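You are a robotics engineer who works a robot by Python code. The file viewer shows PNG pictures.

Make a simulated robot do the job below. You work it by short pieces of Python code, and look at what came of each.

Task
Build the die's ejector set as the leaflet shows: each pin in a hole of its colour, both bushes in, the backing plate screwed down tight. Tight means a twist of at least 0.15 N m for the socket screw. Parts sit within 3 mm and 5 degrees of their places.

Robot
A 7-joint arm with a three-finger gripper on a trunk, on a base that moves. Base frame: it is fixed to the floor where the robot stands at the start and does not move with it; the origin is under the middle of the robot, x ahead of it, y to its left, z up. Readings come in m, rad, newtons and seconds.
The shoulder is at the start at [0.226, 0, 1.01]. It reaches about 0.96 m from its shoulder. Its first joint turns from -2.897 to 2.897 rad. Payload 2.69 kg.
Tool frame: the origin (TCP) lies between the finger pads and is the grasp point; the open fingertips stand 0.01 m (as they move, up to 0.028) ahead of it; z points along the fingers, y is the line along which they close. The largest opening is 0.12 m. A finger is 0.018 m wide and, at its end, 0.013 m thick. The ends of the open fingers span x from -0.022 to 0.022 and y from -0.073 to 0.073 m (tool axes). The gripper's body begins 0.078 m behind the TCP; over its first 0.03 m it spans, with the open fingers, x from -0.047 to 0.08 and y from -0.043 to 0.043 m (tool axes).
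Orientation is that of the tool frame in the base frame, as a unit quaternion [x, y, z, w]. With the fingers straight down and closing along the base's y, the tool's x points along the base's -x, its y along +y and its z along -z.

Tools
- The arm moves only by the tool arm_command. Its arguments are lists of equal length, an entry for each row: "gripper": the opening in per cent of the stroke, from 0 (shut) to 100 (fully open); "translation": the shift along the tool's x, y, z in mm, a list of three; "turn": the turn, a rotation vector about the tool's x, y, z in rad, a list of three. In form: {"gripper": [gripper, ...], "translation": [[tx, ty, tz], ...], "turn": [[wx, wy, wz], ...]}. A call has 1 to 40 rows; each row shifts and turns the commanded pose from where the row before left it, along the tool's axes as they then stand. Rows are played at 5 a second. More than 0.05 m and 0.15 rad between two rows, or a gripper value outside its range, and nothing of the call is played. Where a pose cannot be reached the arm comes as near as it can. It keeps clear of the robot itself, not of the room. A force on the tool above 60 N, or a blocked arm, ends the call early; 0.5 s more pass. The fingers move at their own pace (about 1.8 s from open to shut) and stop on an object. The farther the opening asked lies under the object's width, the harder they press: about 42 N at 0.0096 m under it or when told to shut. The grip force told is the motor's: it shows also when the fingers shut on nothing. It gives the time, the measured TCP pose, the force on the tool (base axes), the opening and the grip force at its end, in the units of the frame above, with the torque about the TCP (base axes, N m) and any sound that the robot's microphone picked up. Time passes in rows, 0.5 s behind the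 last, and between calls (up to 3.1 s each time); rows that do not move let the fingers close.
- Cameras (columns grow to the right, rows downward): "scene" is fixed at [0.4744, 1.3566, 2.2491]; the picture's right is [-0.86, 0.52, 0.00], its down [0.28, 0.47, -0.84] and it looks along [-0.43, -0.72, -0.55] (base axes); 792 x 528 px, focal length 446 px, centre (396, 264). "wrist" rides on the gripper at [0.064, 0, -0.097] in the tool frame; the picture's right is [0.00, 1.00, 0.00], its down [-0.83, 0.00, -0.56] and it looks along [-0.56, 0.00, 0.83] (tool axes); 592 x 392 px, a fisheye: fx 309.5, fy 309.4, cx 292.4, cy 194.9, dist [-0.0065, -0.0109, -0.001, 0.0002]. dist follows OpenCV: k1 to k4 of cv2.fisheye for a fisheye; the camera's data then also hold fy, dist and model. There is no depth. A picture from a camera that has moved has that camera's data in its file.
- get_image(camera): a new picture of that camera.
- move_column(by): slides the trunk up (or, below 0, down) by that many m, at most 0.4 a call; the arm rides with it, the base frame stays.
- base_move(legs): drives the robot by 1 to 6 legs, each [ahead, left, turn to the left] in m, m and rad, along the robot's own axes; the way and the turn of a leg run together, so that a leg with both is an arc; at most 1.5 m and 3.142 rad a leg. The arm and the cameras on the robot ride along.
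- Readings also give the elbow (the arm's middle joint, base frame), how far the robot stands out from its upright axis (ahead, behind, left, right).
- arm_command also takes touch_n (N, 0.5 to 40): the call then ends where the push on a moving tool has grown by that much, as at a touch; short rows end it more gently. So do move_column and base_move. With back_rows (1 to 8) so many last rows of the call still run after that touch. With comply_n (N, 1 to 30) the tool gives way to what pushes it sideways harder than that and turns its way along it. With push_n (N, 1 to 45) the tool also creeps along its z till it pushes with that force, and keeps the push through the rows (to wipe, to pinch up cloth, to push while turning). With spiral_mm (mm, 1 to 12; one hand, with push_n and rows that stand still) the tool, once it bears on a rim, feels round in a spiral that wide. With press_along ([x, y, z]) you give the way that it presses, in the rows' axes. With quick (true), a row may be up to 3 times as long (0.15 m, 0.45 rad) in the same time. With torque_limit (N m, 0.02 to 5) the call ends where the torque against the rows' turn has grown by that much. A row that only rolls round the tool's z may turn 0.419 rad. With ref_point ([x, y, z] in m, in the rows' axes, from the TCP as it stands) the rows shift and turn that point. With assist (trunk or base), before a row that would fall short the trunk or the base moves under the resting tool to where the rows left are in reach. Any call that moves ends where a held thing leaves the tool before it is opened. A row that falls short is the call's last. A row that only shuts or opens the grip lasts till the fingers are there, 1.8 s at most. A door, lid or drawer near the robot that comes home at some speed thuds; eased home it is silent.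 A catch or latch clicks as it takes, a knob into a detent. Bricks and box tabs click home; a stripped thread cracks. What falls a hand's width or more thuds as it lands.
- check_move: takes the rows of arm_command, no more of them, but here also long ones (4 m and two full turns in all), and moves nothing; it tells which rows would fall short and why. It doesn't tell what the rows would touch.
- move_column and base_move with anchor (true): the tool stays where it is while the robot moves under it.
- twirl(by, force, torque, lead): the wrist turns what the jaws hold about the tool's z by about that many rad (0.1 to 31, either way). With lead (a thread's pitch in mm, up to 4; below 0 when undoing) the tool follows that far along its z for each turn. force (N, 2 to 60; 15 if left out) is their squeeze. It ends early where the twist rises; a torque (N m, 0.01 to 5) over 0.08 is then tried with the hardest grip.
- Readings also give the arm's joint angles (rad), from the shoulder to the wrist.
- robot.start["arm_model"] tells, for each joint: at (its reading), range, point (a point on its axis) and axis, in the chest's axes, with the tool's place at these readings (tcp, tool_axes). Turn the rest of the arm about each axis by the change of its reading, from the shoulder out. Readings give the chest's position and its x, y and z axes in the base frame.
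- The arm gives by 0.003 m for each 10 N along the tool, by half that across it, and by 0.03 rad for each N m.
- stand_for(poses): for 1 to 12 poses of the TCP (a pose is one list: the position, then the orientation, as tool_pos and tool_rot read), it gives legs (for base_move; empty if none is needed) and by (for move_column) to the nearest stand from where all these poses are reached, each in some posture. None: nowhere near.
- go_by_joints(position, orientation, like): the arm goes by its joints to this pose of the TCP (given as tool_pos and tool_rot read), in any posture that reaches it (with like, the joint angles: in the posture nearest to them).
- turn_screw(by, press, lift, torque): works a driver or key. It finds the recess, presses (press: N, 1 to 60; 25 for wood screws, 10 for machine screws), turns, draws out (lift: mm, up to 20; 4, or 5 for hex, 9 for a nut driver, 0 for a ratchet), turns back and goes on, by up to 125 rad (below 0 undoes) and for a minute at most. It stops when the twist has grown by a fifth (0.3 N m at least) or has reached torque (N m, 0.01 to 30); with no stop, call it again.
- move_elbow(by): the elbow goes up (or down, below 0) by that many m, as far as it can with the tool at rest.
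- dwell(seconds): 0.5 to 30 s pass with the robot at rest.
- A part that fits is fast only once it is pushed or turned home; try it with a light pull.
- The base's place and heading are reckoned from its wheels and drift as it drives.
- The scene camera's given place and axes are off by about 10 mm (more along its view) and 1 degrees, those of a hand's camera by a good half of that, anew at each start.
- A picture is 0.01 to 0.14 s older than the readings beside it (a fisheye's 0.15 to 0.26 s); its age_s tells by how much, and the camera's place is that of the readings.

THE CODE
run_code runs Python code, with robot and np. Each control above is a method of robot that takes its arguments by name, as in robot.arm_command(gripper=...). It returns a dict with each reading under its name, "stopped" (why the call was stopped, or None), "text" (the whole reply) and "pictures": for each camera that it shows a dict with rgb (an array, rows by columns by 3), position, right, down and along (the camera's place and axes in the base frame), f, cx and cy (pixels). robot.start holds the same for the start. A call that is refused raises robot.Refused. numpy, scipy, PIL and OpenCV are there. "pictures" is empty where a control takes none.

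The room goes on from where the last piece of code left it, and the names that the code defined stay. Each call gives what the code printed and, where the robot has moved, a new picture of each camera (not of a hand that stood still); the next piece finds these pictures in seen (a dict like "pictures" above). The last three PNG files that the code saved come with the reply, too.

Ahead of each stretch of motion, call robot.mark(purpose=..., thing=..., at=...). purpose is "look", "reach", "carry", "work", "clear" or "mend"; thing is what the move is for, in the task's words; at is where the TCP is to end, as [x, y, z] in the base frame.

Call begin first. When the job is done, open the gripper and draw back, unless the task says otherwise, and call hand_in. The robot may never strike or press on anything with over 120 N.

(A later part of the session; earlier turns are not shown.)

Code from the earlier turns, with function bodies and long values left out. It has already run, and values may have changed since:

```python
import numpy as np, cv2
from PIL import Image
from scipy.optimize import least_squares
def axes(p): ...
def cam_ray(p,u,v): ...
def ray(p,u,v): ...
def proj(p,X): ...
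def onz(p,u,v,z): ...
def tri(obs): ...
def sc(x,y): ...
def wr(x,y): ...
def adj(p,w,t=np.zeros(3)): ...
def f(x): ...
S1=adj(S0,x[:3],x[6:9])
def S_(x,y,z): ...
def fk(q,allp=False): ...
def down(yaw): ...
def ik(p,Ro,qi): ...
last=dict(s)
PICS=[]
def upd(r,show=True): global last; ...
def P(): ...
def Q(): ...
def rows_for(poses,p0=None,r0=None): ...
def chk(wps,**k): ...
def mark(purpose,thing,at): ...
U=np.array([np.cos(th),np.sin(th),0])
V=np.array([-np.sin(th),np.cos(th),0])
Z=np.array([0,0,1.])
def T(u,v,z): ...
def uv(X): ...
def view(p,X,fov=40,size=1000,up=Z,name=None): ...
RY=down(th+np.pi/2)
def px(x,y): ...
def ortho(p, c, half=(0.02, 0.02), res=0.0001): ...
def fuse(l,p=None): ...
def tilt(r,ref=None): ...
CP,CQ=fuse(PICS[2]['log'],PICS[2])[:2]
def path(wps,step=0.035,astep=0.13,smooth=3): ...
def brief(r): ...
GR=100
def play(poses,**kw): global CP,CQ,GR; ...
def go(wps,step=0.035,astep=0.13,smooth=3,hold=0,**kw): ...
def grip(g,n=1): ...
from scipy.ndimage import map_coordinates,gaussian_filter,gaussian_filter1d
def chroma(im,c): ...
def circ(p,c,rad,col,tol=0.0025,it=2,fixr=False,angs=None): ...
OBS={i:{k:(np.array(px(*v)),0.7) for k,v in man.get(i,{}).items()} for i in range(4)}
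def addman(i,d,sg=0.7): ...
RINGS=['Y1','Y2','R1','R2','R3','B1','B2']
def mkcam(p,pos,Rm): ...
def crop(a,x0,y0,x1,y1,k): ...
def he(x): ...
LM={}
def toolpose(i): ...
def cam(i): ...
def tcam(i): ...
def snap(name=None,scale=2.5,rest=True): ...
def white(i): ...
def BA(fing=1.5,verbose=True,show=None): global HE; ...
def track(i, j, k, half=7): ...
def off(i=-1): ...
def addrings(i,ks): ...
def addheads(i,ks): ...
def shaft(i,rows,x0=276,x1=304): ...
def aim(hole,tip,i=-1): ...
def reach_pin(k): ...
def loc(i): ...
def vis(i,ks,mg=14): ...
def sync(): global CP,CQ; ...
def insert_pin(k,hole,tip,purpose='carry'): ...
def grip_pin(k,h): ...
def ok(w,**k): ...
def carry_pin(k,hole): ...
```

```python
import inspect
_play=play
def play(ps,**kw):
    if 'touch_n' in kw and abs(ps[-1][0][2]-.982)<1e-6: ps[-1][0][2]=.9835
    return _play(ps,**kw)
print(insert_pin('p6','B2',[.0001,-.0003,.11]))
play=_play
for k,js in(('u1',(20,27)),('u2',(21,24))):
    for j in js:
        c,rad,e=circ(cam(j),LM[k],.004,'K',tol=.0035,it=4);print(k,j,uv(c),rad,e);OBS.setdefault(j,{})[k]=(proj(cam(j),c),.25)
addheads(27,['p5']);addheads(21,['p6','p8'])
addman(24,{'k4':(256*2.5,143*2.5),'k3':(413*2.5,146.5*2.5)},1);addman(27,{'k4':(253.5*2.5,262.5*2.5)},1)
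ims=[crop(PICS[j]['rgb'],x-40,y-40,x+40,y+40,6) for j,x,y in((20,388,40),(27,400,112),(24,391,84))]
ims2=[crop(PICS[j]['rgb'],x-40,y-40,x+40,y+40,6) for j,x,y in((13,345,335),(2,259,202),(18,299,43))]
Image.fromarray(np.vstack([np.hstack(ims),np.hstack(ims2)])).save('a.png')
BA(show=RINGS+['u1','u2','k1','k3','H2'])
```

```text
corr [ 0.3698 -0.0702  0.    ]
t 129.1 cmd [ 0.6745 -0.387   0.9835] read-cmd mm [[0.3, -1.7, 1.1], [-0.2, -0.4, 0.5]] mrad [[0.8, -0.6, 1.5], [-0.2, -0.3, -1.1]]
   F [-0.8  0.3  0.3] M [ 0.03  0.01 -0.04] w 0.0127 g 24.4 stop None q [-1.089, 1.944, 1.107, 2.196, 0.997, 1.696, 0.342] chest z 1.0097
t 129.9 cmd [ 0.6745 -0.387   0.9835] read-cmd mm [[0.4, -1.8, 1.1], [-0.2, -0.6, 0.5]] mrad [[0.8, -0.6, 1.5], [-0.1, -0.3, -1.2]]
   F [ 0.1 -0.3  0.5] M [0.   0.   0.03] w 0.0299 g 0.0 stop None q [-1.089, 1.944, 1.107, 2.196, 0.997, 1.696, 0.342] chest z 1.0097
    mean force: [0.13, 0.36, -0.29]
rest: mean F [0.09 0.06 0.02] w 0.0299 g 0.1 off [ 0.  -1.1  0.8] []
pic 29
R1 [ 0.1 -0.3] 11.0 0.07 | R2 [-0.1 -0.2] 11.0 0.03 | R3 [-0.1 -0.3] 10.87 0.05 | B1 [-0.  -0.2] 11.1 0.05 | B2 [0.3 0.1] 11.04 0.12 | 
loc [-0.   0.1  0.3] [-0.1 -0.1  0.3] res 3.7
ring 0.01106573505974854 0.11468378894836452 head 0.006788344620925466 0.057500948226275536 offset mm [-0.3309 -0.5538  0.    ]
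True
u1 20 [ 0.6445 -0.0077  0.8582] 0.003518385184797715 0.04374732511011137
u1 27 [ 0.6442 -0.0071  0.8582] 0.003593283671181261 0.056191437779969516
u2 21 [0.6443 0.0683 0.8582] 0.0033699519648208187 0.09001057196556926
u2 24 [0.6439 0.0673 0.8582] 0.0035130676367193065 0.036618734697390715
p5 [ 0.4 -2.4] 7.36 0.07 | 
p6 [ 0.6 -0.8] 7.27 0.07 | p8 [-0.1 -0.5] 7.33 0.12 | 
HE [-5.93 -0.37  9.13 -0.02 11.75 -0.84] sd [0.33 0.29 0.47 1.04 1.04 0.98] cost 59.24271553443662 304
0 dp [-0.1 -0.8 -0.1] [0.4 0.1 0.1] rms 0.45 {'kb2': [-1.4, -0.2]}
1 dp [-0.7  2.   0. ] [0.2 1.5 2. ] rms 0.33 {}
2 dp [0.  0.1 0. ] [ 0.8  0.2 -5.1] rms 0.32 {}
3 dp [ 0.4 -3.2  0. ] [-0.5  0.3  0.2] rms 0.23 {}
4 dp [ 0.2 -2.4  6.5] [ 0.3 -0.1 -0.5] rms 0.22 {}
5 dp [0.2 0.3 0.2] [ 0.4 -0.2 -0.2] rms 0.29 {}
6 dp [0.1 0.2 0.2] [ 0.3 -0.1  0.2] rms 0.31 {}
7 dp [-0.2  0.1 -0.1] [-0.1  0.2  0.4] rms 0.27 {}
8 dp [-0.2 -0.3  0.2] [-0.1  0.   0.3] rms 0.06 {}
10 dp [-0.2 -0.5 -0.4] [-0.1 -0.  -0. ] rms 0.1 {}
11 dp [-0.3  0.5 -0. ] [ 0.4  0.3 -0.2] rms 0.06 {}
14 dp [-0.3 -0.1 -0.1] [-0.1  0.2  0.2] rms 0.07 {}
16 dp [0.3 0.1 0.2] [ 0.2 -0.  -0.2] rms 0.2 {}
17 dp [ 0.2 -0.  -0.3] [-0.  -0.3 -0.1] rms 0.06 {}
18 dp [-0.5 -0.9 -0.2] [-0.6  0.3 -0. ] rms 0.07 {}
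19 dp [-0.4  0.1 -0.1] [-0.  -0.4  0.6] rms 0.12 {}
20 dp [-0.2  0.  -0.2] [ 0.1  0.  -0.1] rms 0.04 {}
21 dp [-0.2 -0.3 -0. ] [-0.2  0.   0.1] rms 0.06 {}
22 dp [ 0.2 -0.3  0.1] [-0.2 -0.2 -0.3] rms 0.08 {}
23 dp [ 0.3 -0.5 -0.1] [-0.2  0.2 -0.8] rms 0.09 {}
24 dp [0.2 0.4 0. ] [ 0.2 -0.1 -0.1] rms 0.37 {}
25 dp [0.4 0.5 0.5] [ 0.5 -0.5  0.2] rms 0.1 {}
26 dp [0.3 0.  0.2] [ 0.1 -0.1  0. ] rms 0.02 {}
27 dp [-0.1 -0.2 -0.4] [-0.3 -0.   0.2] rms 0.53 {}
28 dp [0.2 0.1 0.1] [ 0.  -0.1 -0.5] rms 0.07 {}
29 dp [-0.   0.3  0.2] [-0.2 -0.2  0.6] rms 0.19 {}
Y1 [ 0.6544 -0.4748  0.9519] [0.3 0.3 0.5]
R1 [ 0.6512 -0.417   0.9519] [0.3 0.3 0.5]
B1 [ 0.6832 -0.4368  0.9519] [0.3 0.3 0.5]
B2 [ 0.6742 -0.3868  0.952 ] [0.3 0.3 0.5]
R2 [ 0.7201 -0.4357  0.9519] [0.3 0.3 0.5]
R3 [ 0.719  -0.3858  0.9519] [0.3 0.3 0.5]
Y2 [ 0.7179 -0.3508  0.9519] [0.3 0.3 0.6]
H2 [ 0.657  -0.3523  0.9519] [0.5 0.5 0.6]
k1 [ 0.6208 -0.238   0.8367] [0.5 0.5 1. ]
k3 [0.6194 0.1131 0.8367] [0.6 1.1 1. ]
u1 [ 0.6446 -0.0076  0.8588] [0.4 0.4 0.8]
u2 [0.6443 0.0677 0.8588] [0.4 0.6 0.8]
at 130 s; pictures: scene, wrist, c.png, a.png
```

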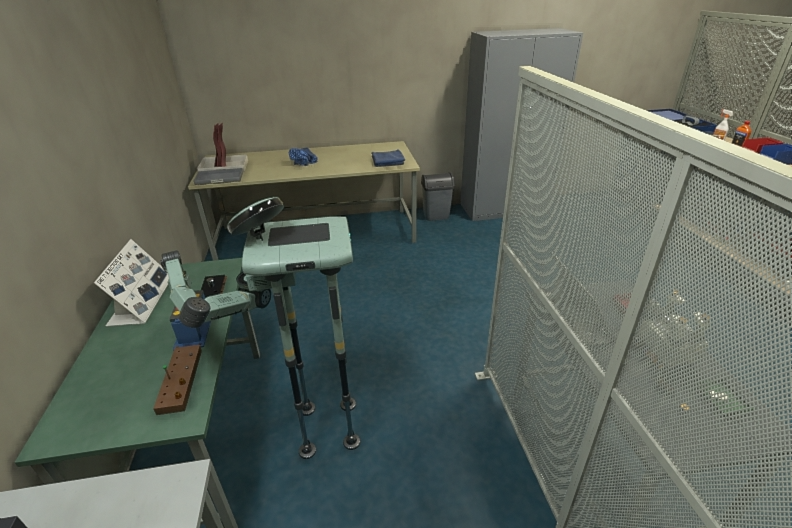

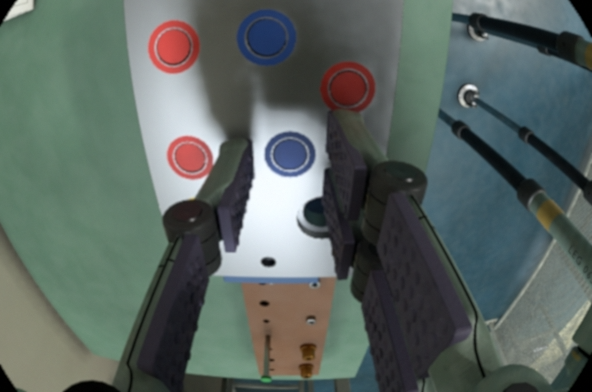

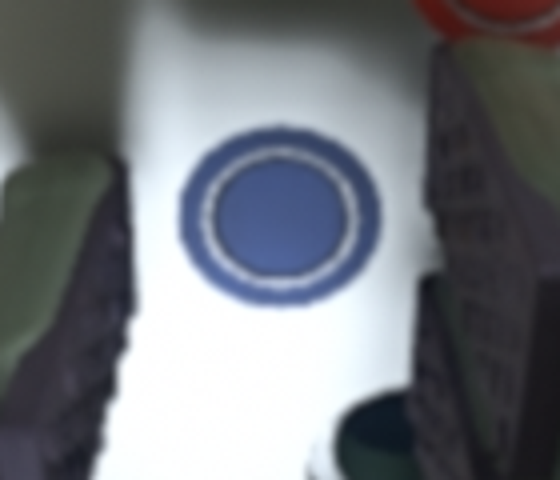

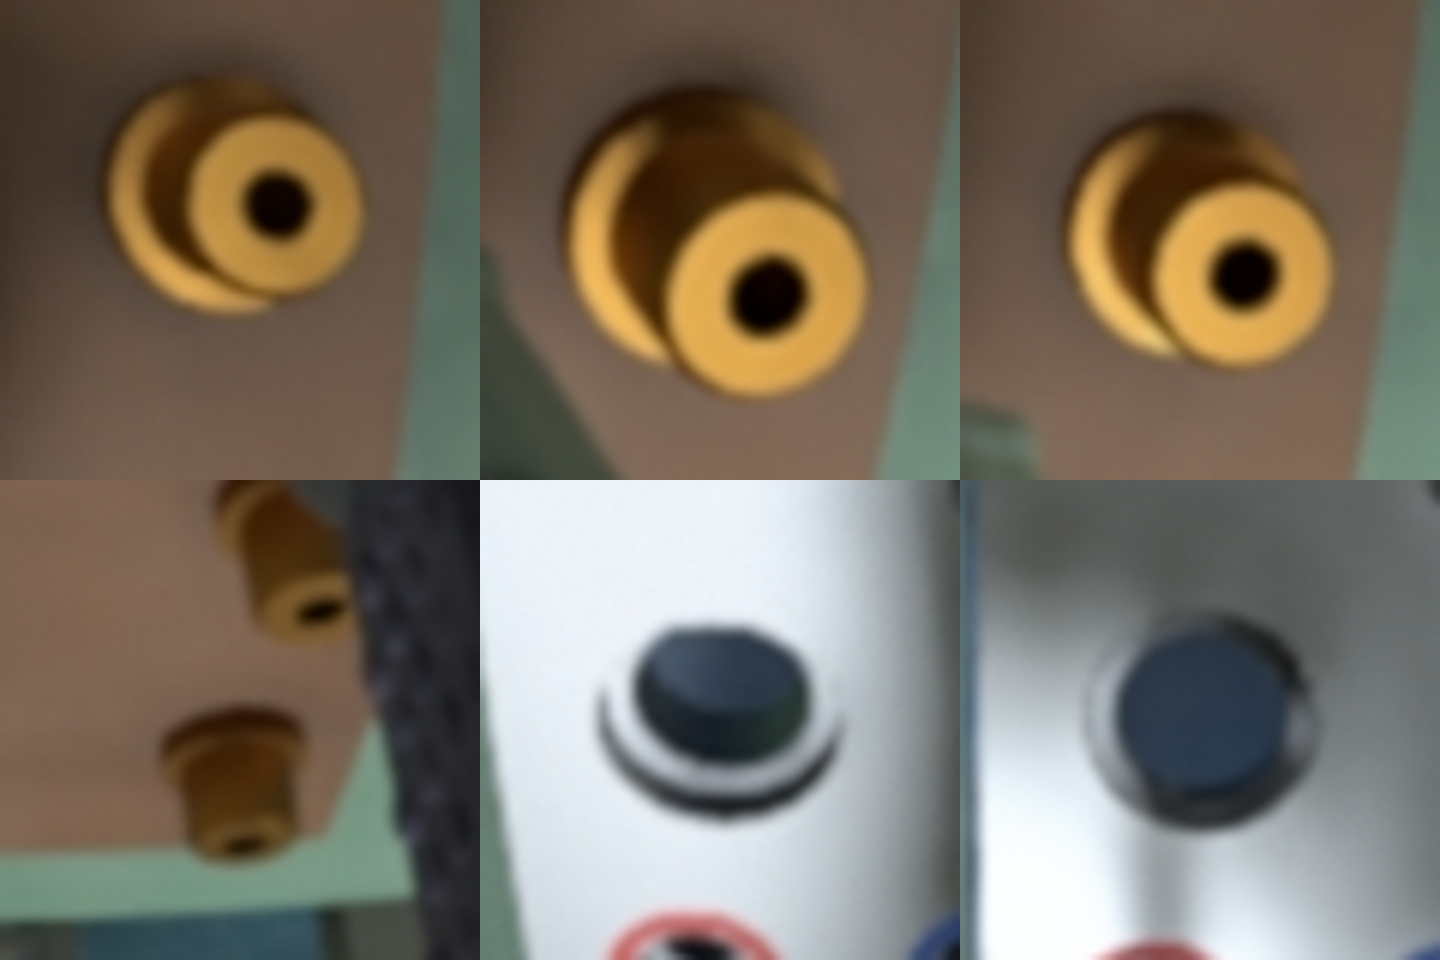

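```python
def circ2(p,c,rad,tol=0.0012,it=3,fixr=False,angs=None):
    c=np.array(c,float);im=p['rgb'].astype(float)
    an=np.linspace(0,2*np.pi,72,endpoint=False) if angs is None else angs;D=np.cos(an)[:,None]*U+np.sin(an)[:,None]*V
    for k in range(it):
        rr=np.linspace(rad-tol,rad+tol,61);m=proj(p,c+D[:,None,:]*rr[None,:,None])
        g=np.sqrt(sum(np.gradient(map_coordinates(im[...,ch],[m[...,1],m[...,0]],order=3,mode='nearest'),axis=1)**2 for ch in range(3)))
        j=g.argmax(1);E=c+D*rr[j][:,None];wt=np.sqrt(np.clip(g.max(1)/np.median(g.max(1)),0,1))*((j>0)&(j<60))
        f=lambda x:wt*(np.hypot(E[:,0]-x[0],E[:,1]-x[1])-(rad if fixr else x[2]))*1000
        o=least_squares(f,[c[0],c[1],rad],loss='cauchy',f_scale=0.2);c[:2]=o.x[:2]
        if not fixr: rad=o.x[2]
    return c,rad,np.median(np.abs(o.fun[wt>0])),int((wt>0).sum())
def oview(j,X,half=.02,res=.0001,rads=()):
    im=ortho(cam(j),X,(half,half),res).copy();n=im.shape[0]//2
    for r_ in rads:
        for a in np.linspace(0,2*np.pi,36): cv2.circle(im,(int(round(n+r_/res*np.cos(a))),int(round(n+r_/res*np.sin(a)))),1,(0,255,0),-1)
    cv2.circle(im,(n,n),2,(255,0,0),-1);return im
DC=(LM['c1']+LM['c2']+LM['c3']+LM['c4'])/4;print('centre',uv(DC),uv((LM['T1']+LM['T2'])/2))
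LM['H1']=2*DC-LM['H2'];rows=[]
for k,js in(('H1',(2,14,17,18)),('H2',(0,7,11,22))):
    cs=[]
    for j in js:
        c,rad,e,n=circ2(cam(j),LM[k],.0137);print(k,j,uv(c),round(rad,5),round(e,2),n);cs.append(c)
    LM[k]=np.median(cs,0);rows.append(np.hstack([oview(j,LM[k],.018,.0001,[.0137]) for j in js]))
Image.fromarray(np.vstack(rows)).save('a.png')
print(circ2(cam(27),LM['u1'],.009),circ2(cam(24),LM['u2'],.009))
Image.fromarray(np.hstack([oview(j,np.r_[LM[k][:2],.8407],.018,.0001,[.013]) for j,k in((20,'u1'),(27,'u1'),(24,'u2'),(13,'u2'))])).save('b.png')
```

```text
centre [ 0.6859 -0.413   0.9519] [ 0.6858 -0.413   0.9519]
H1 2 [ 0.7153 -0.474   0.9519] 0.01308 0.15 63
H1 14 [ 0.7153 -0.4735  0.9519] 0.01336 0.12 66
H1 17 [ 0.7153 -0.4738  0.9519] 0.01377 0.11 69
H1 18 [ 0.7155 -0.4735  0.9519] 0.01331 0.11 70
H2 0 [ 0.6568 -0.3519  0.9519] 0.01331 0.13 52
H2 7 [ 0.657  -0.3519  0.9519] 0.01293 0.15 57
H2 11 [ 0.6574 -0.3525  0.9519] 0.01364 0.08 45
H2 22 [ 0.657  -0.3525  0.9519] 0.01274 0.12 57
(array([ 0.5967, -0.2438,  0.8588]), np.float64(0.008998082270544045), np.float64(0.039644252253453506), 72) (array([ 0.6243, -0.1738,  0.8588]), np.float64(0.009048057267839882), np.float64(0.0411151079573336), 71)
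at 130 s; pictures: a.png, b.png
```

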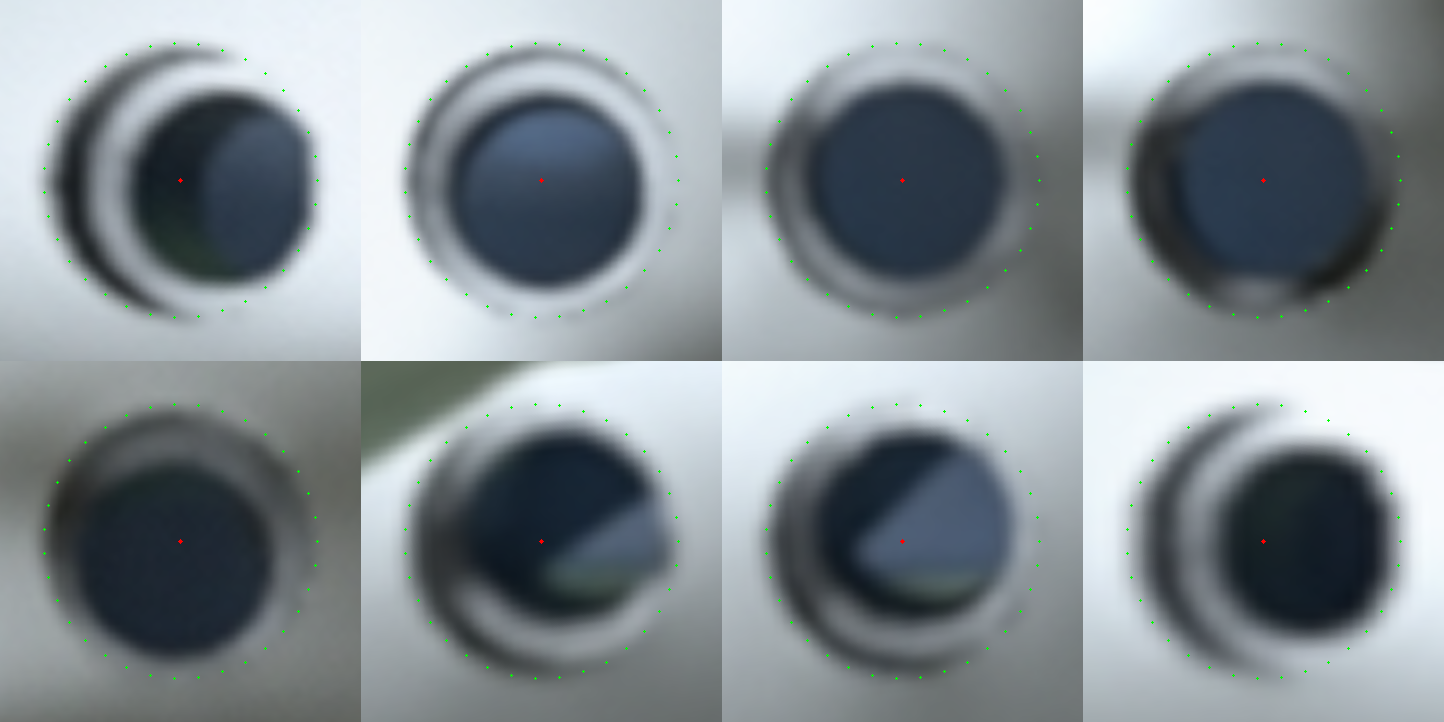

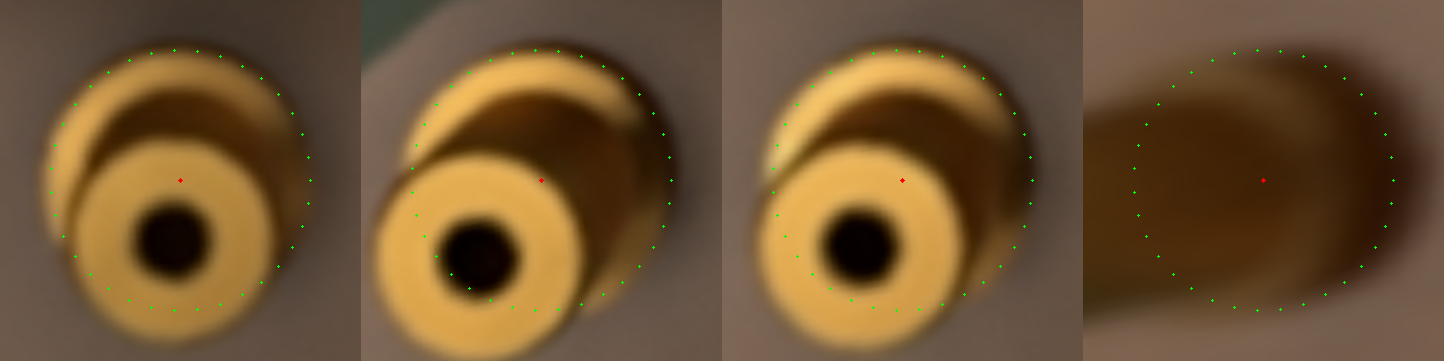

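```python
def reach_bush(k,zs=1.012):
    sync();t=LM[k]+Z*.0155;g=30
    mark('reach','bush',t)
    go([(np.r_[CP[:2],zs],RY,g,.02),(T(t@U,-.24,zs-.004),RY,g,.04),(np.r_[t[:2],.96],RY,g,.04),(t+Z*.025,RY,g,.025),(t,RY,g,.014)])
    p=snap();a,b=toolpose(-1)
    cc,rad,e=circ(cam(-1),LM[k],.0035,'K',tol=.003,it=4);c2=circ2(cam(-1),cc,.009);h=b.inv().apply(cc-a);print('top in tool mm',(h*1000).round(1),rad,e,c2[1:],uv(cc-LM[k])*1000)
    return h
h=reach_bush('u1')
```

```text
t 134.3 cmd [ 0.6446 -0.0076  0.8743] read-cmd mm [[-1.2, -0.8, -1.0], [0.6, -0.0, -1.1]] mrad [[0.1, 7.2, -3.8], [-0.1, 5.5, -3.2]]
   F [-0.5 -0.6  0.1] M [-0.02  0.01  0.02] w 0.0355 g 0.0 stop None q [-1.84, 1.728, 1.412, 1.967, 1.363, 1.66, 1.426] chest z 1.0094
rest: mean F [-0.01 -0.07  0.32] w 0.0355 g 0.1 off [-0.5 -0.4 -0.9] []
pic 30
top in tool mm [-0.2 -0.4 14.4] 0.00371465846133899 0.035642445424432526 (np.float64(0.00907046867617889), np.float64(0.1466314909122884), 66) [-0.1601  0.2576  0.    ]
at 135 s; pictures: scene, wrist
```

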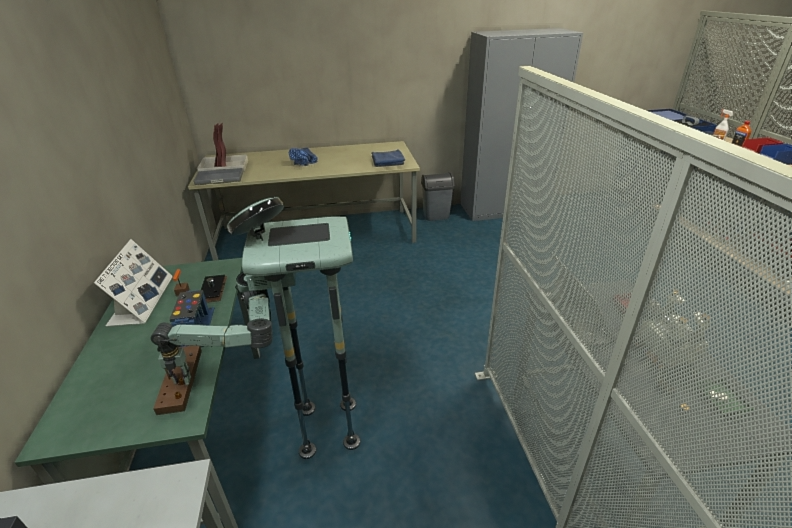

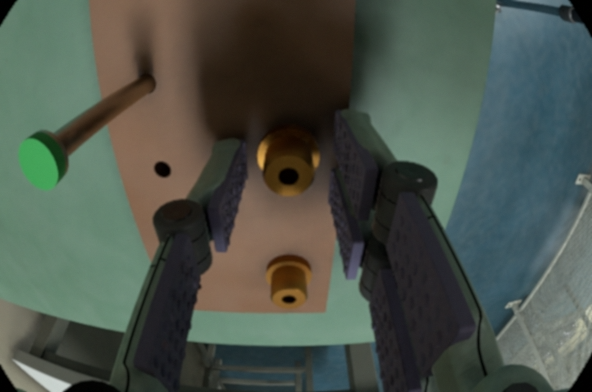

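```python
def overlay(j,circs,box=(230,90,350,220),k=7,name='b.png'):
    tc=tcam(j);im=crop(PICS[j]['rgb'],*box,k).copy();an=np.linspace(0,2*np.pi,40)
    for (x,y,z),rr,col in circs:
        for q in (proj(tc,np.c_[x+rr*np.cos(an),y+rr*np.sin(an),np.full(40,z)])+.5-box[:2])*k: cv2.circle(im,tuple(int(x) for x in q),1,col,-1)
    Image.fromarray(im).save(name)
def carry_bush(hole,zend):
    sync();q=CQ;g=7;grip(g)
    assert last['grip_force']>15 and last['width']>.013
    H=LM[hole];mark('carry','bush',H+Z*.033);a=CP.copy()
    go([(a+Z*.036,q,g,.014),(a+Z*.06,RY,g,.025),(T(.68,-.25,1.035),RY,g,.04),(np.r_[H[:2],1.035],RY,g),(np.r_[H[:2],zend],RY,g,.006)])
    p=snap();addrings(-1,vis(-1,RINGS,25));loc(-1);sync();a,b=toolpose(-1);hh=b.inv().apply(H-a)
    print('hole in tool',hh*1000,'tilt',tilt(b));return hh
hh=carry_bush('H1',1.027)
overlay(-1,[((0,.0004,.0144),.009,(0,255,0)),((0,.0004,.0364),.013,(0,255,0)),((0,.0004,.050),.009,(0,255,255)),(hh,.0135,(255,0,255))])
```

```text
t 135.8 cmd [ 0.6441 -0.0076  0.8733] read-cmd mm [[-0.9, -0.9, 0.4], [0.5, -0.0, -0.0]] mrad [[-0.2, 1.0, -0.5], [0.0, 1.2, 0.1]]
   F [0.9 0.1 0.7] M [0.   0.02 0.02] w 0.0196 g 38.1 stop None q [-1.84, 1.728, 1.412, 1.967, 1.363, 1.662, 1.426] chest z 1.0094
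    mean force: [0.38, 0.02, -0.27]
t 140.2 cmd [ 0.7153 -0.4737  1.027 ] read-cmd mm [[1.7, 0.3, 0.7], [1.7, -0.5, 0.2]] mrad [[-3.4, -5.0, 6.2], [-3.3, -3.2, 6.0]]
   F [ 1.   0.5 -1. ] M [0.03 0.01 0.02] w 0.0196 g 38.5 stop None q [-0.761, 2.0, 1.15, 1.937, 1.012, 1.766, 0.239] chest z 1.0101
rest: mean F [-0.07 -0.25 -1.05] w 0.0196 g 38.5 off [ 1.7 -0.1  0.5] []
pic 31
Y1 [0.1 0. ] 13.98 0.05 | 
loc [-0.1 -0.1  0. ] [-0.   0.1  0. ] res 0.1
hole in tool [-0.3478  2.0123 75.801 ] tilt [-0.0026 -0.0036  0.0057]
at 141 s; pictures: scene, wrist, b.png
```

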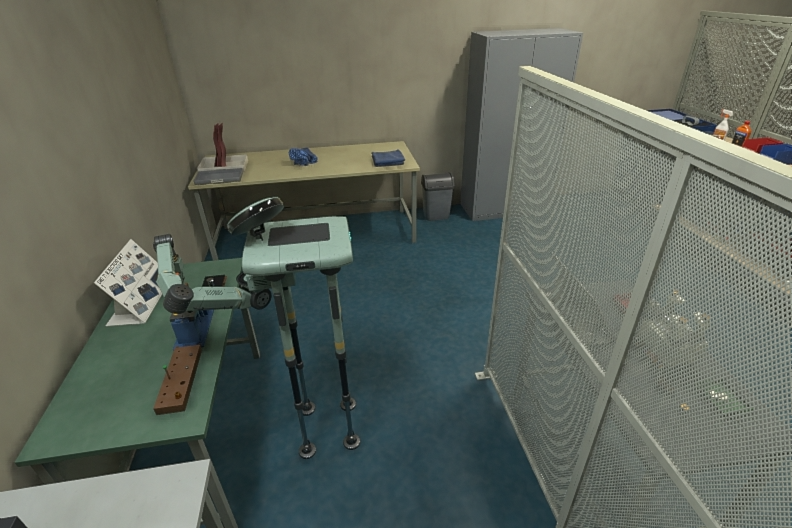

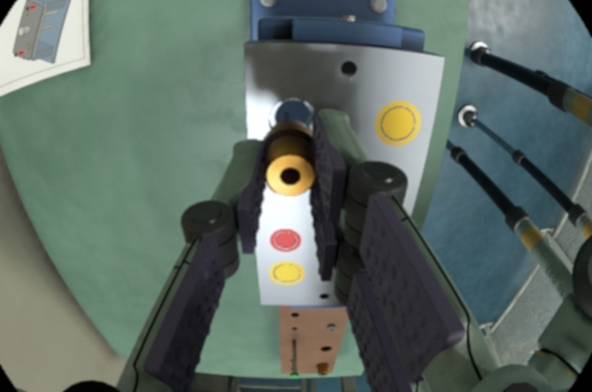

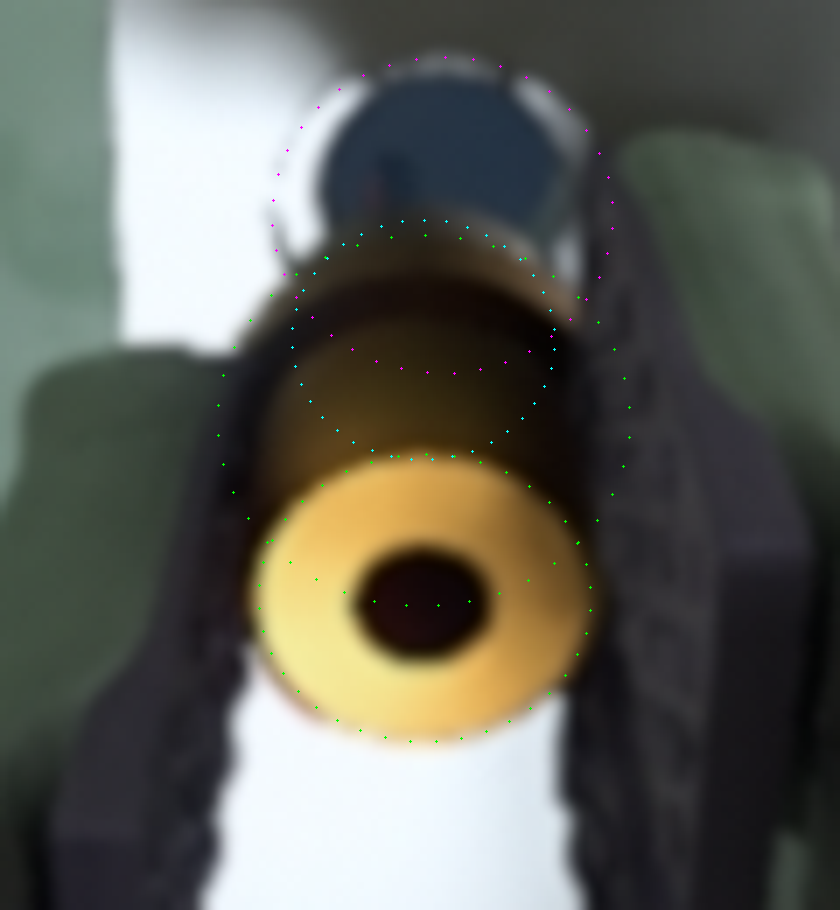

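```python
def lower(c,zend,q=None,g=None,step=.004,touch=6,first=True):
    q=CQ if q is None else q;g=GR if g is None else g
    n=int(np.ceil((CP[2]-zend)/step));ps=[(np.r_[c[:2],CP[2]+(zend-CP[2])*j/n],q,g) for j in range(0 if first else 1,n+1)]
    return play(ps,touch_n=touch)
c=LM['H1']-CQ.apply([0,.0005,.053])
mark('carry','bush',np.r_[c[:2],.9845])
r=lower(c,.980,first=False,step=.0035)
p=snap();addrings(-1,vis(-1,RINGS,25));loc(-1);sync();a,b=toolpose(-1);hh=b.inv().apply(LM['H1']-a);print(hh*1000,uv(a))
overlay(-1,[((0,.0004,.0144),.009,(0,255,0)),(hh,.0135,(255,0,255))])
```

```text
t 143.9 cmd [ 0.7156 -0.4735  0.98  ] read-cmd mm [[-0.5, 1.4, 0.9], [0.2, 0.8, 0.8]] mrad [[-0.7, -1.3, 0.5], [-0.0, 0.4, 0.5]]
   F [-0.  -2.7  1.3] M [0.01 0.04 0.  ] w 0.0196 g 38.4 stop None q [-0.775, 1.946, 1.218, 2.025, 1.079, 1.696, 0.215] chest z 1.0102
rest: mean F [-0.36 -1.82  0.86] w 0.0196 g 38.0 off [-0.1  1.1  0.9] []
pic 32
Y1 [ 0.2 -0. ] 13.94 0.05 | 
loc [-0.1 -0.   0.1] [-0.  0.  0.] res 0.1
[ 1.0087  0.3556 29.0351] [ 0.7156 -0.4726  0.9809]
at 144 s; pictures: scene, wrist, b.png
```

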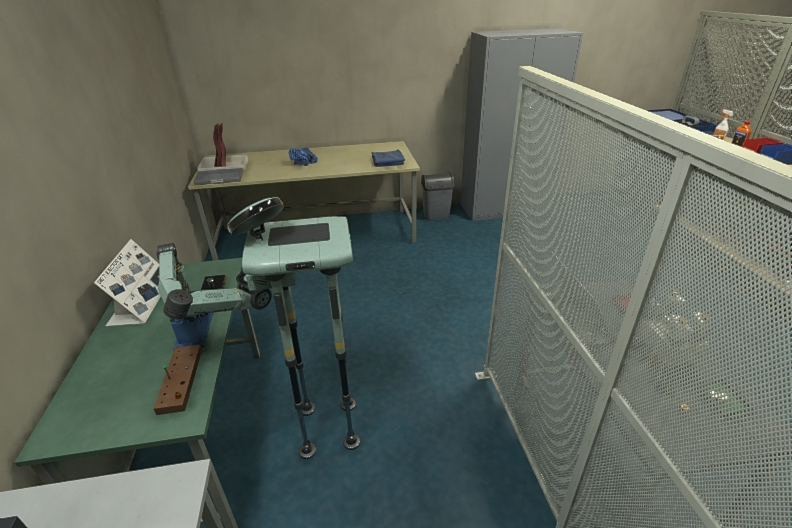

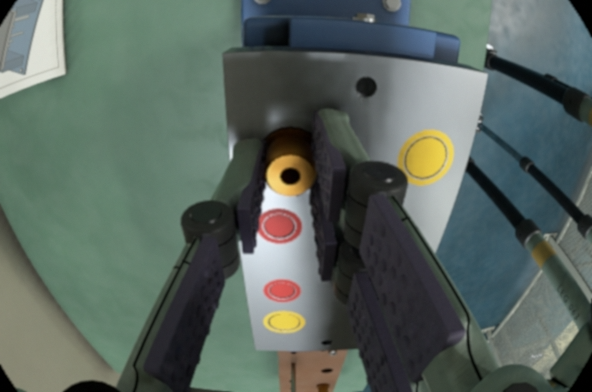

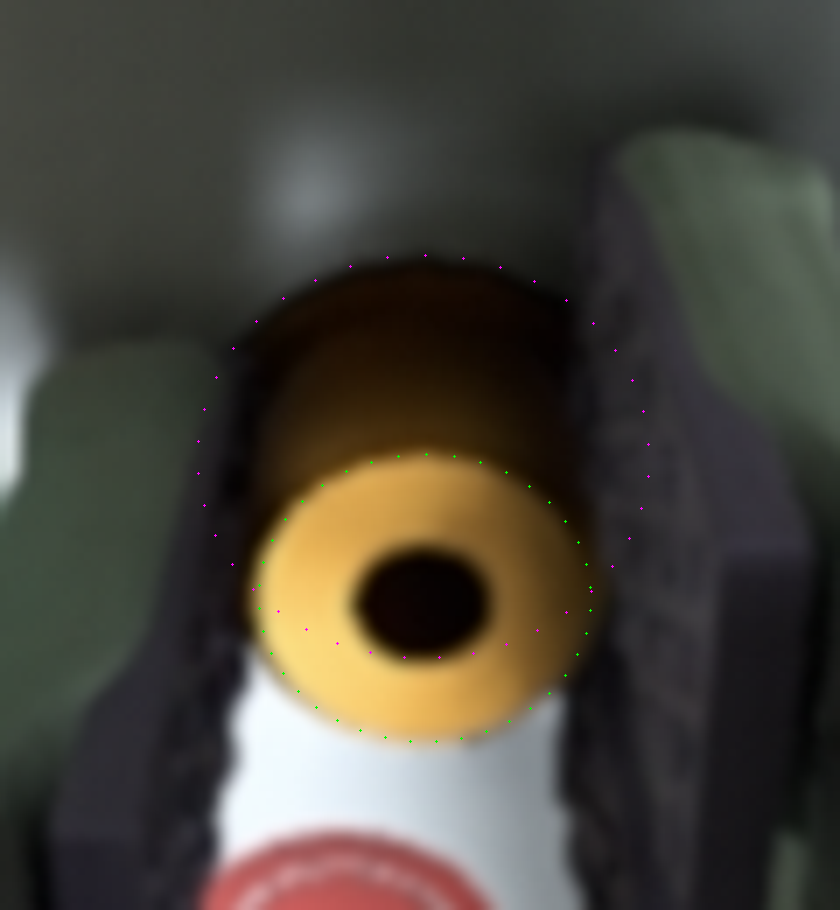

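```python
mark('clear','bush',CP+Z*.002)
play([(CP+Z*.001,CQ,30),(CP+Z*.001,CQ,30)])
p=snap();addrings(-1,['Y1','R2']);loc(-1);sync();a,b=toolpose(-1);hh=b.inv().apply(LM['H1']-a);print(hh*1000,uv(a))
for z in(.966,.967,.968,.969,.970):
    cc,rad,e=circ(cam(-1),np.r_[LM['H1'][:2],z],.0035,'K',tol=.003,it=4);print(z,uv(cc-LM['H1'])*1000,rad)
overlay(-1,[(hh,.0135,(255,0,255))])
```

```text
t 145.3 cmd [ 0.7156 -0.4726  0.9819] read-cmd mm [[-0.1, 0.8, -0.5], [0.5, -0.2, -0.8]] mrad [[1.5, -0.1, -0.1], [2.0, 0.6, -1.2]]
   F [0.1 0.5 1.7] M [ 0.06  0.04 -0.02] w 0.0357 g 0.1 stop None q [-0.773, 1.946, 1.218, 2.023, 1.079, 1.698, 0.216] chest z 1.0102
rest: mean F [0.3  0.43 1.5 ] w 0.0357 g 0.1 off [ 0.2  0.2 -0.7] []
pic 33
Y1 [ 0.2 -0.1] 13.9 0.04 | R2 [ 0.2 -0.2] 10.84 0.05 | 
loc [-0.1  0.1  0.1] [ 0.1 -0.1  0.3] res 0.3
[ 1.361   0.5745 29.4856] [ 0.7158 -0.4723  0.9814]
0.966 [ 0.3243  1.237  14.0984] 0.0036747499038104216
0.967 [ 0.3299  0.6655 15.0984] 0.003638681212918358
0.968 [ 0.3369  0.0921 16.0984] 0.0036035671303428518
0.969 [ 0.3434 -0.4794 17.0984] 0.0035672094796702527
0.97 [ 0.3504 -1.0523 18.0984] 0.003531764210025909
at 146 s; pictures: scene, wrist, b.png
```

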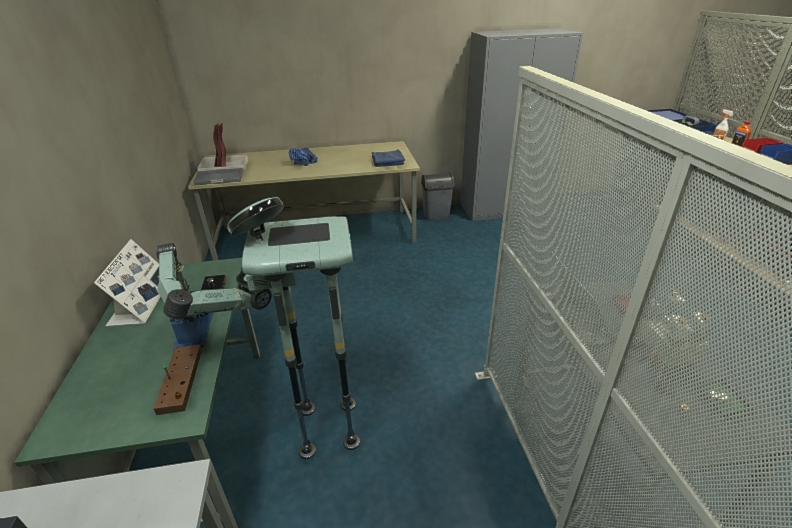

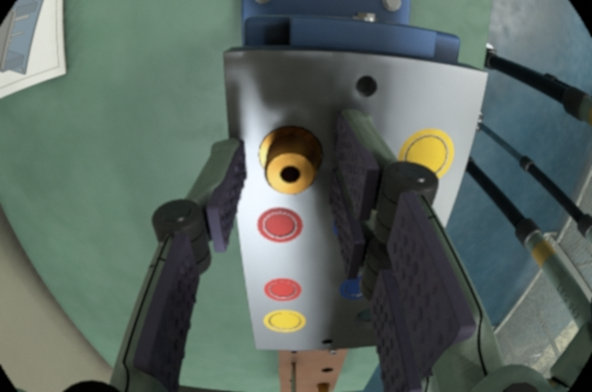

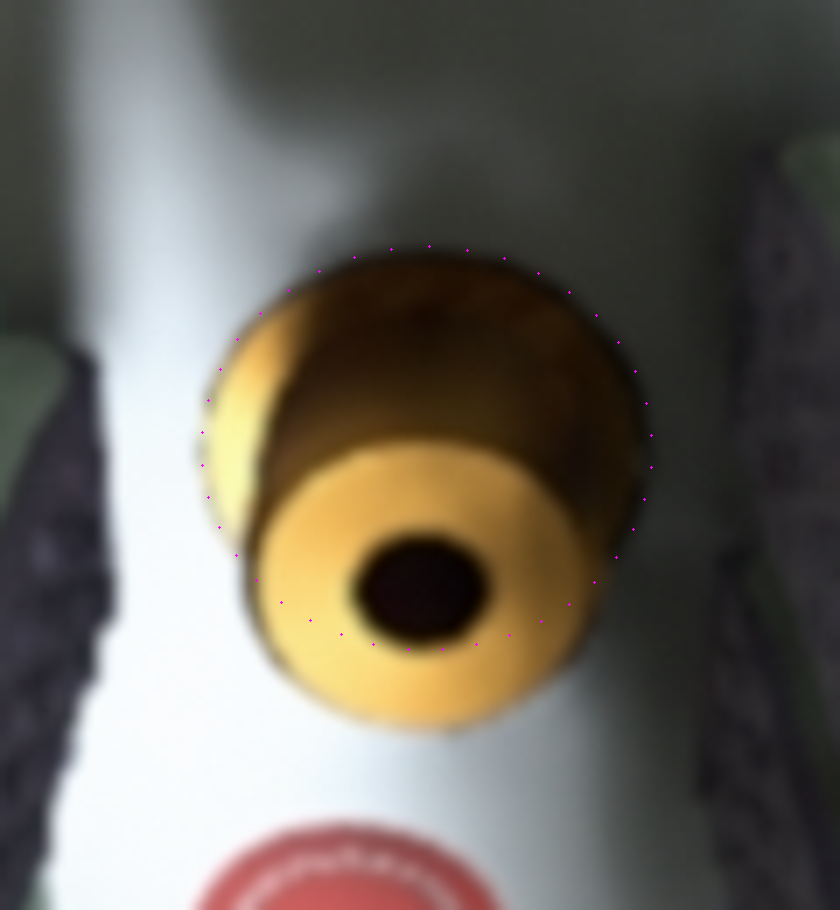

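```python
def reach_bush(k,zs=1.012):
    sync();t=LM[k]+Z*.0175;g=30
    mark('reach','bush',t)
    go([(np.r_[CP[:2],zs],RY,g,.02),(T(.68,-.24,zs-.008),RY,g,.04),(np.r_[t[:2],.975]-V*.06,RY,g,.04),(t+Z*.04,RY,g,.03),(t,RY,g,.016)])
    p=snap();a,b=toolpose(-1)
    cc,rad,e=circ(cam(-1),LM[k],.0035,'K',tol=.003,it=4);c2=circ2(cam(-1),cc,.009);h=b.inv().apply(cc-a);print('top in tool mm',(h*1000).round(1),rad,e,c2[1:],uv(cc-LM[k])*1000)
    return h
h=reach_bush('u2',1.02)
```

```text
t 150.5 cmd [0.6443 0.0677 0.8763] read-cmd mm [[2.1, 0.1, -0.8], [2.4, -0.1, -0.3]] mrad [[1.1, 1.7, -1.0], [1.0, 0.8, -4.7]]
   F [0.3 0.2 0.5] M [-0.02 -0.03  0.  ] w 0.0357 g 0.0 stop None q [-1.826, 1.719, 1.436, 1.751, 1.401, 1.676, 1.632] chest z 1.0101
rest: mean F [0.02 0.2  0.23] w 0.0357 g 0.0 off [ 2.1 -0.2  0.1] []
pic 34
top in tool mm [ 0.1  1.5 17.5] 0.0037227866230990416 0.036756451144260835 (np.float64(0.00897230084675168), np.float64(0.0882348666137531), 68) [ 0.2524 -0.0904  0.    ]
at 151 s; pictures: scene, wrist
```

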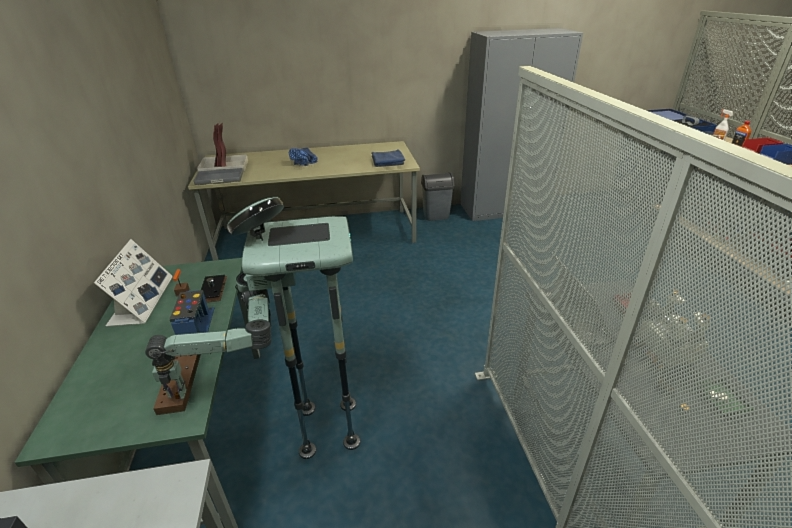

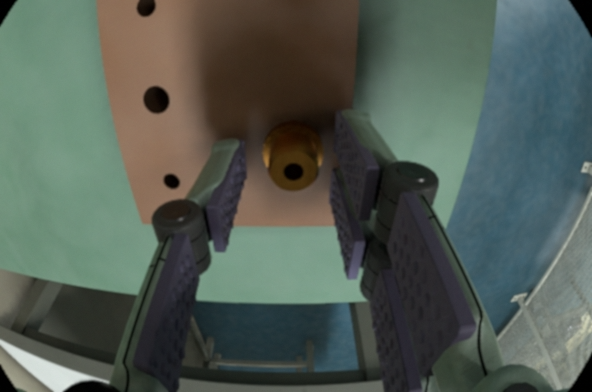

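```python
sync();q=CQ;g=7;d=q.apply([0,.0011,0])
play([(CP+d,q,30),(CP+d,q,g)])
assert last['grip_force']>15 and last['width']>.013
H=LM['H2'];mark('carry','bush',H+Z*.033);a=CP.copy()
go([(a+Z*.03,q,g,.014),(a+Z*.06,RY,g,.025),(T(.66,-.25,1.027),RY,g,.04),(np.r_[H[:2],1.025],RY,g),(np.r_[H[:2],1.011],RY,g,.006)])
p=snap();addrings(-1,['R1','R3','B2','Y2']);loc(-1);sync();a,b=toolpose(-1);hh=b.inv().apply(H-a)
print('hole in tool',hh*1000,'tilt',tilt(b))
overlay(-1,[((0,.0004,.0175),.009,(0,255,0)),((0,.0004,.056),.009,(0,255,255)),(hh,.0135,(255,0,255))])
```

```text
t 152.1 cmd [0.645  0.0677 0.8763] read-cmd mm [[0.6, 0.8, -0.5], [0.6, 0.4, 0.1]] mrad [[0.3, -1.5, 2.0], [0.1, -0.5, 0.2]]
   F [ 0.4  0.6 -0.8] M [ 0.01 -0.02  0.02] w 0.0196 g 35.3 stop None q [-1.829, 1.719, 1.435, 1.752, 1.401, 1.676, 1.632] chest z 1.0101
t 156.2 cmd [ 0.657  -0.3522  1.011 ] read-cmd mm [[0.6, -0.3, 0.0], [0.6, -0.4, -0.0]] mrad [[1.1, 1.7, -1.0], [0.5, 0.9, -3.3]]
   F [ 0.2 -0.6 -0.7] M [-0.01  0.02  0.  ] w 0.0196 g 41.3 stop None q [-1.241, 1.991, 1.025, 2.197, 0.908, 1.717, 0.449] chest z 1.0092
rest: mean F [-0.05 -0.17 -1.17] w 0.0196 g 41.0 off [ 0.5 -0.2  0.3] []
pic 35
R1 [0.4 0.2] 11.15 0.1 | R3 [0.2 0.2] 10.92 0.04 | B2 [ 0.2 -0.1] 10.89 0.09 | Y2 [ 0.2 -0. ] 13.88 0.04 | 
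loc [-0.3 -0.1  0.3] [-0.1  0.2 -0.3] res 1.6
hole in tool [-0.2095 -0.0687 59.7444] tilt [ 0.0015  0.001  -0.0029]
at 157 s; pictures: scene, wrist, b.png
```

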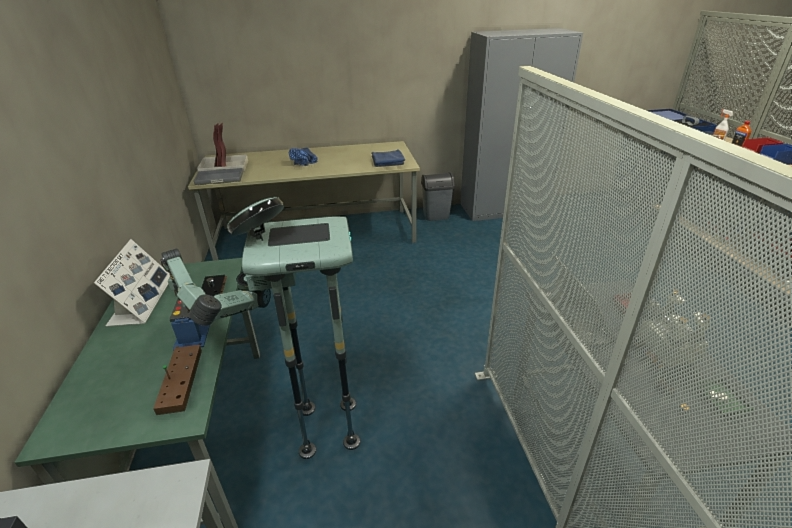

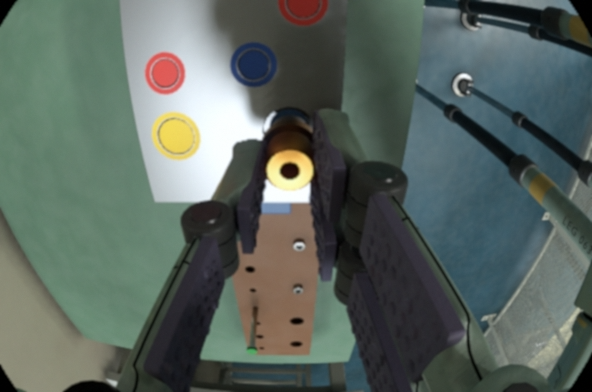

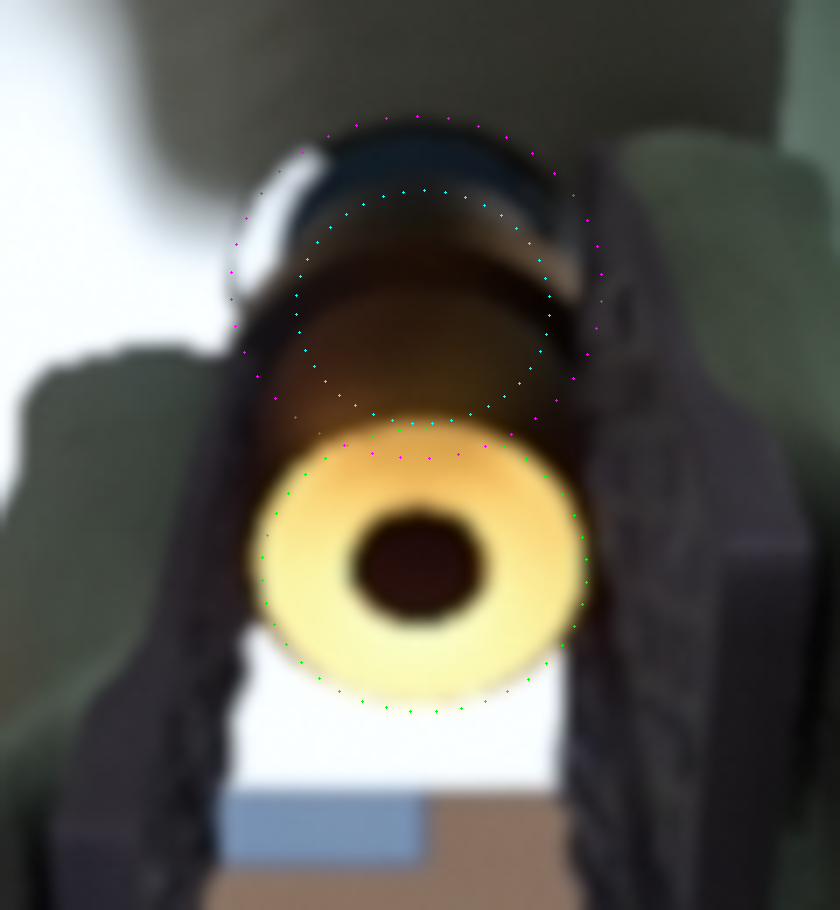

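```python
c=LM['H2']-CQ.apply([.0002,.0002,.056])
mark('carry','bush',np.r_[c[:2],.9855])
r=lower(c,.9835,first=False,step=.0035)
if CP[2]<.988:
    mark('clear','bush',CP+Z*.001)
    play([(CP+Z*.001,CQ,30),(CP+Z*.001,CQ,30)])
p=snap();addrings(-1,['R3','B2','Y2']);loc(-1);sync();a,b=toolpose(-1);hh=b.inv().apply(LM['H2']-a);print(hh*1000,uv(a))
for z in(.967,.968,.969):
    cc,rad,e=circ(cam(-1),np.r_[LM['H2'][:2],z],.0035,'K',tol=.003,it=4);print(z,uv(cc-LM['H2'])*1000,rad)
overlay(-1,[(hh,.0135,(255,0,255))])
print(uv(tri([(cam(0),*px(18,281)),(S1,*sc(843,362)[1:])])[0]))
Image.fromarray(np.vstack([ortho(cam(i),T(.66,-.75,.82),(.09,.16),.0003) for i in(0,1)])).save('a.png')
```

```text
t 158.9 cmd [ 0.6573 -0.3521  0.9835] read-cmd mm [[0.4, 0.3, -0.6], [-0.0, 0.6, 0.3]] mrad [[4.1, 0.1, 1.9], [2.8, -0.8, -0.5]]
   F [-0.5  2.6 -0.6] M [0.04 0.01 0.  ] w 0.0196 g 40.9 stop None q [-1.243, 1.963, 1.075, 2.25, 0.958, 1.677, 0.435] chest z 1.0092
t 159.6 cmd [ 0.6573 -0.3521  0.9845] read-cmd mm [[0.0, 0.1, 0.3], [0.4, 0.8, 0.2]] mrad [[-4.8, 1.3, -2.6], [-5.9, 1.0, -0.6]]
   F [-0.7  0.2 -1.4] M [-0.   -0.02  0.01] w 0.0363 g 0.1 stop None q [-1.246, 1.958, 1.073, 2.246, 0.955, 1.677, 0.44] chest z 1.0092
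rest: mean F [ 0.09 -0.25  0.44] w 0.0363 g 0.0 off [0.2 0.6 0.2] []
pic 36
R3 [ 0.1 -0.4] 10.96 0.03 | B2 [ 0.1 -0.6] 10.98 0.06 | Y2 [ 0.1 -0.6] 13.87 0.04 | 
loc [-0.1  0.5  0.1] [ 0.1  0.1 -0.1] res 1.4
[ 0.8754  0.3867 33.0515] [ 0.6575 -0.3512  0.9849]
0.967 [ 0.2666  0.1067 15.1009] 0.003616690839957043
0.968 [ 0.2715 -0.4441 16.1009] 0.003582336073102563
0.969 [ 0.2767 -0.9947 17.1009] 0.003547654593330642
[ 0.6488 -0.7049  0.8966]
at 160 s; pictures: scene, wrist, b.png, a.png
```

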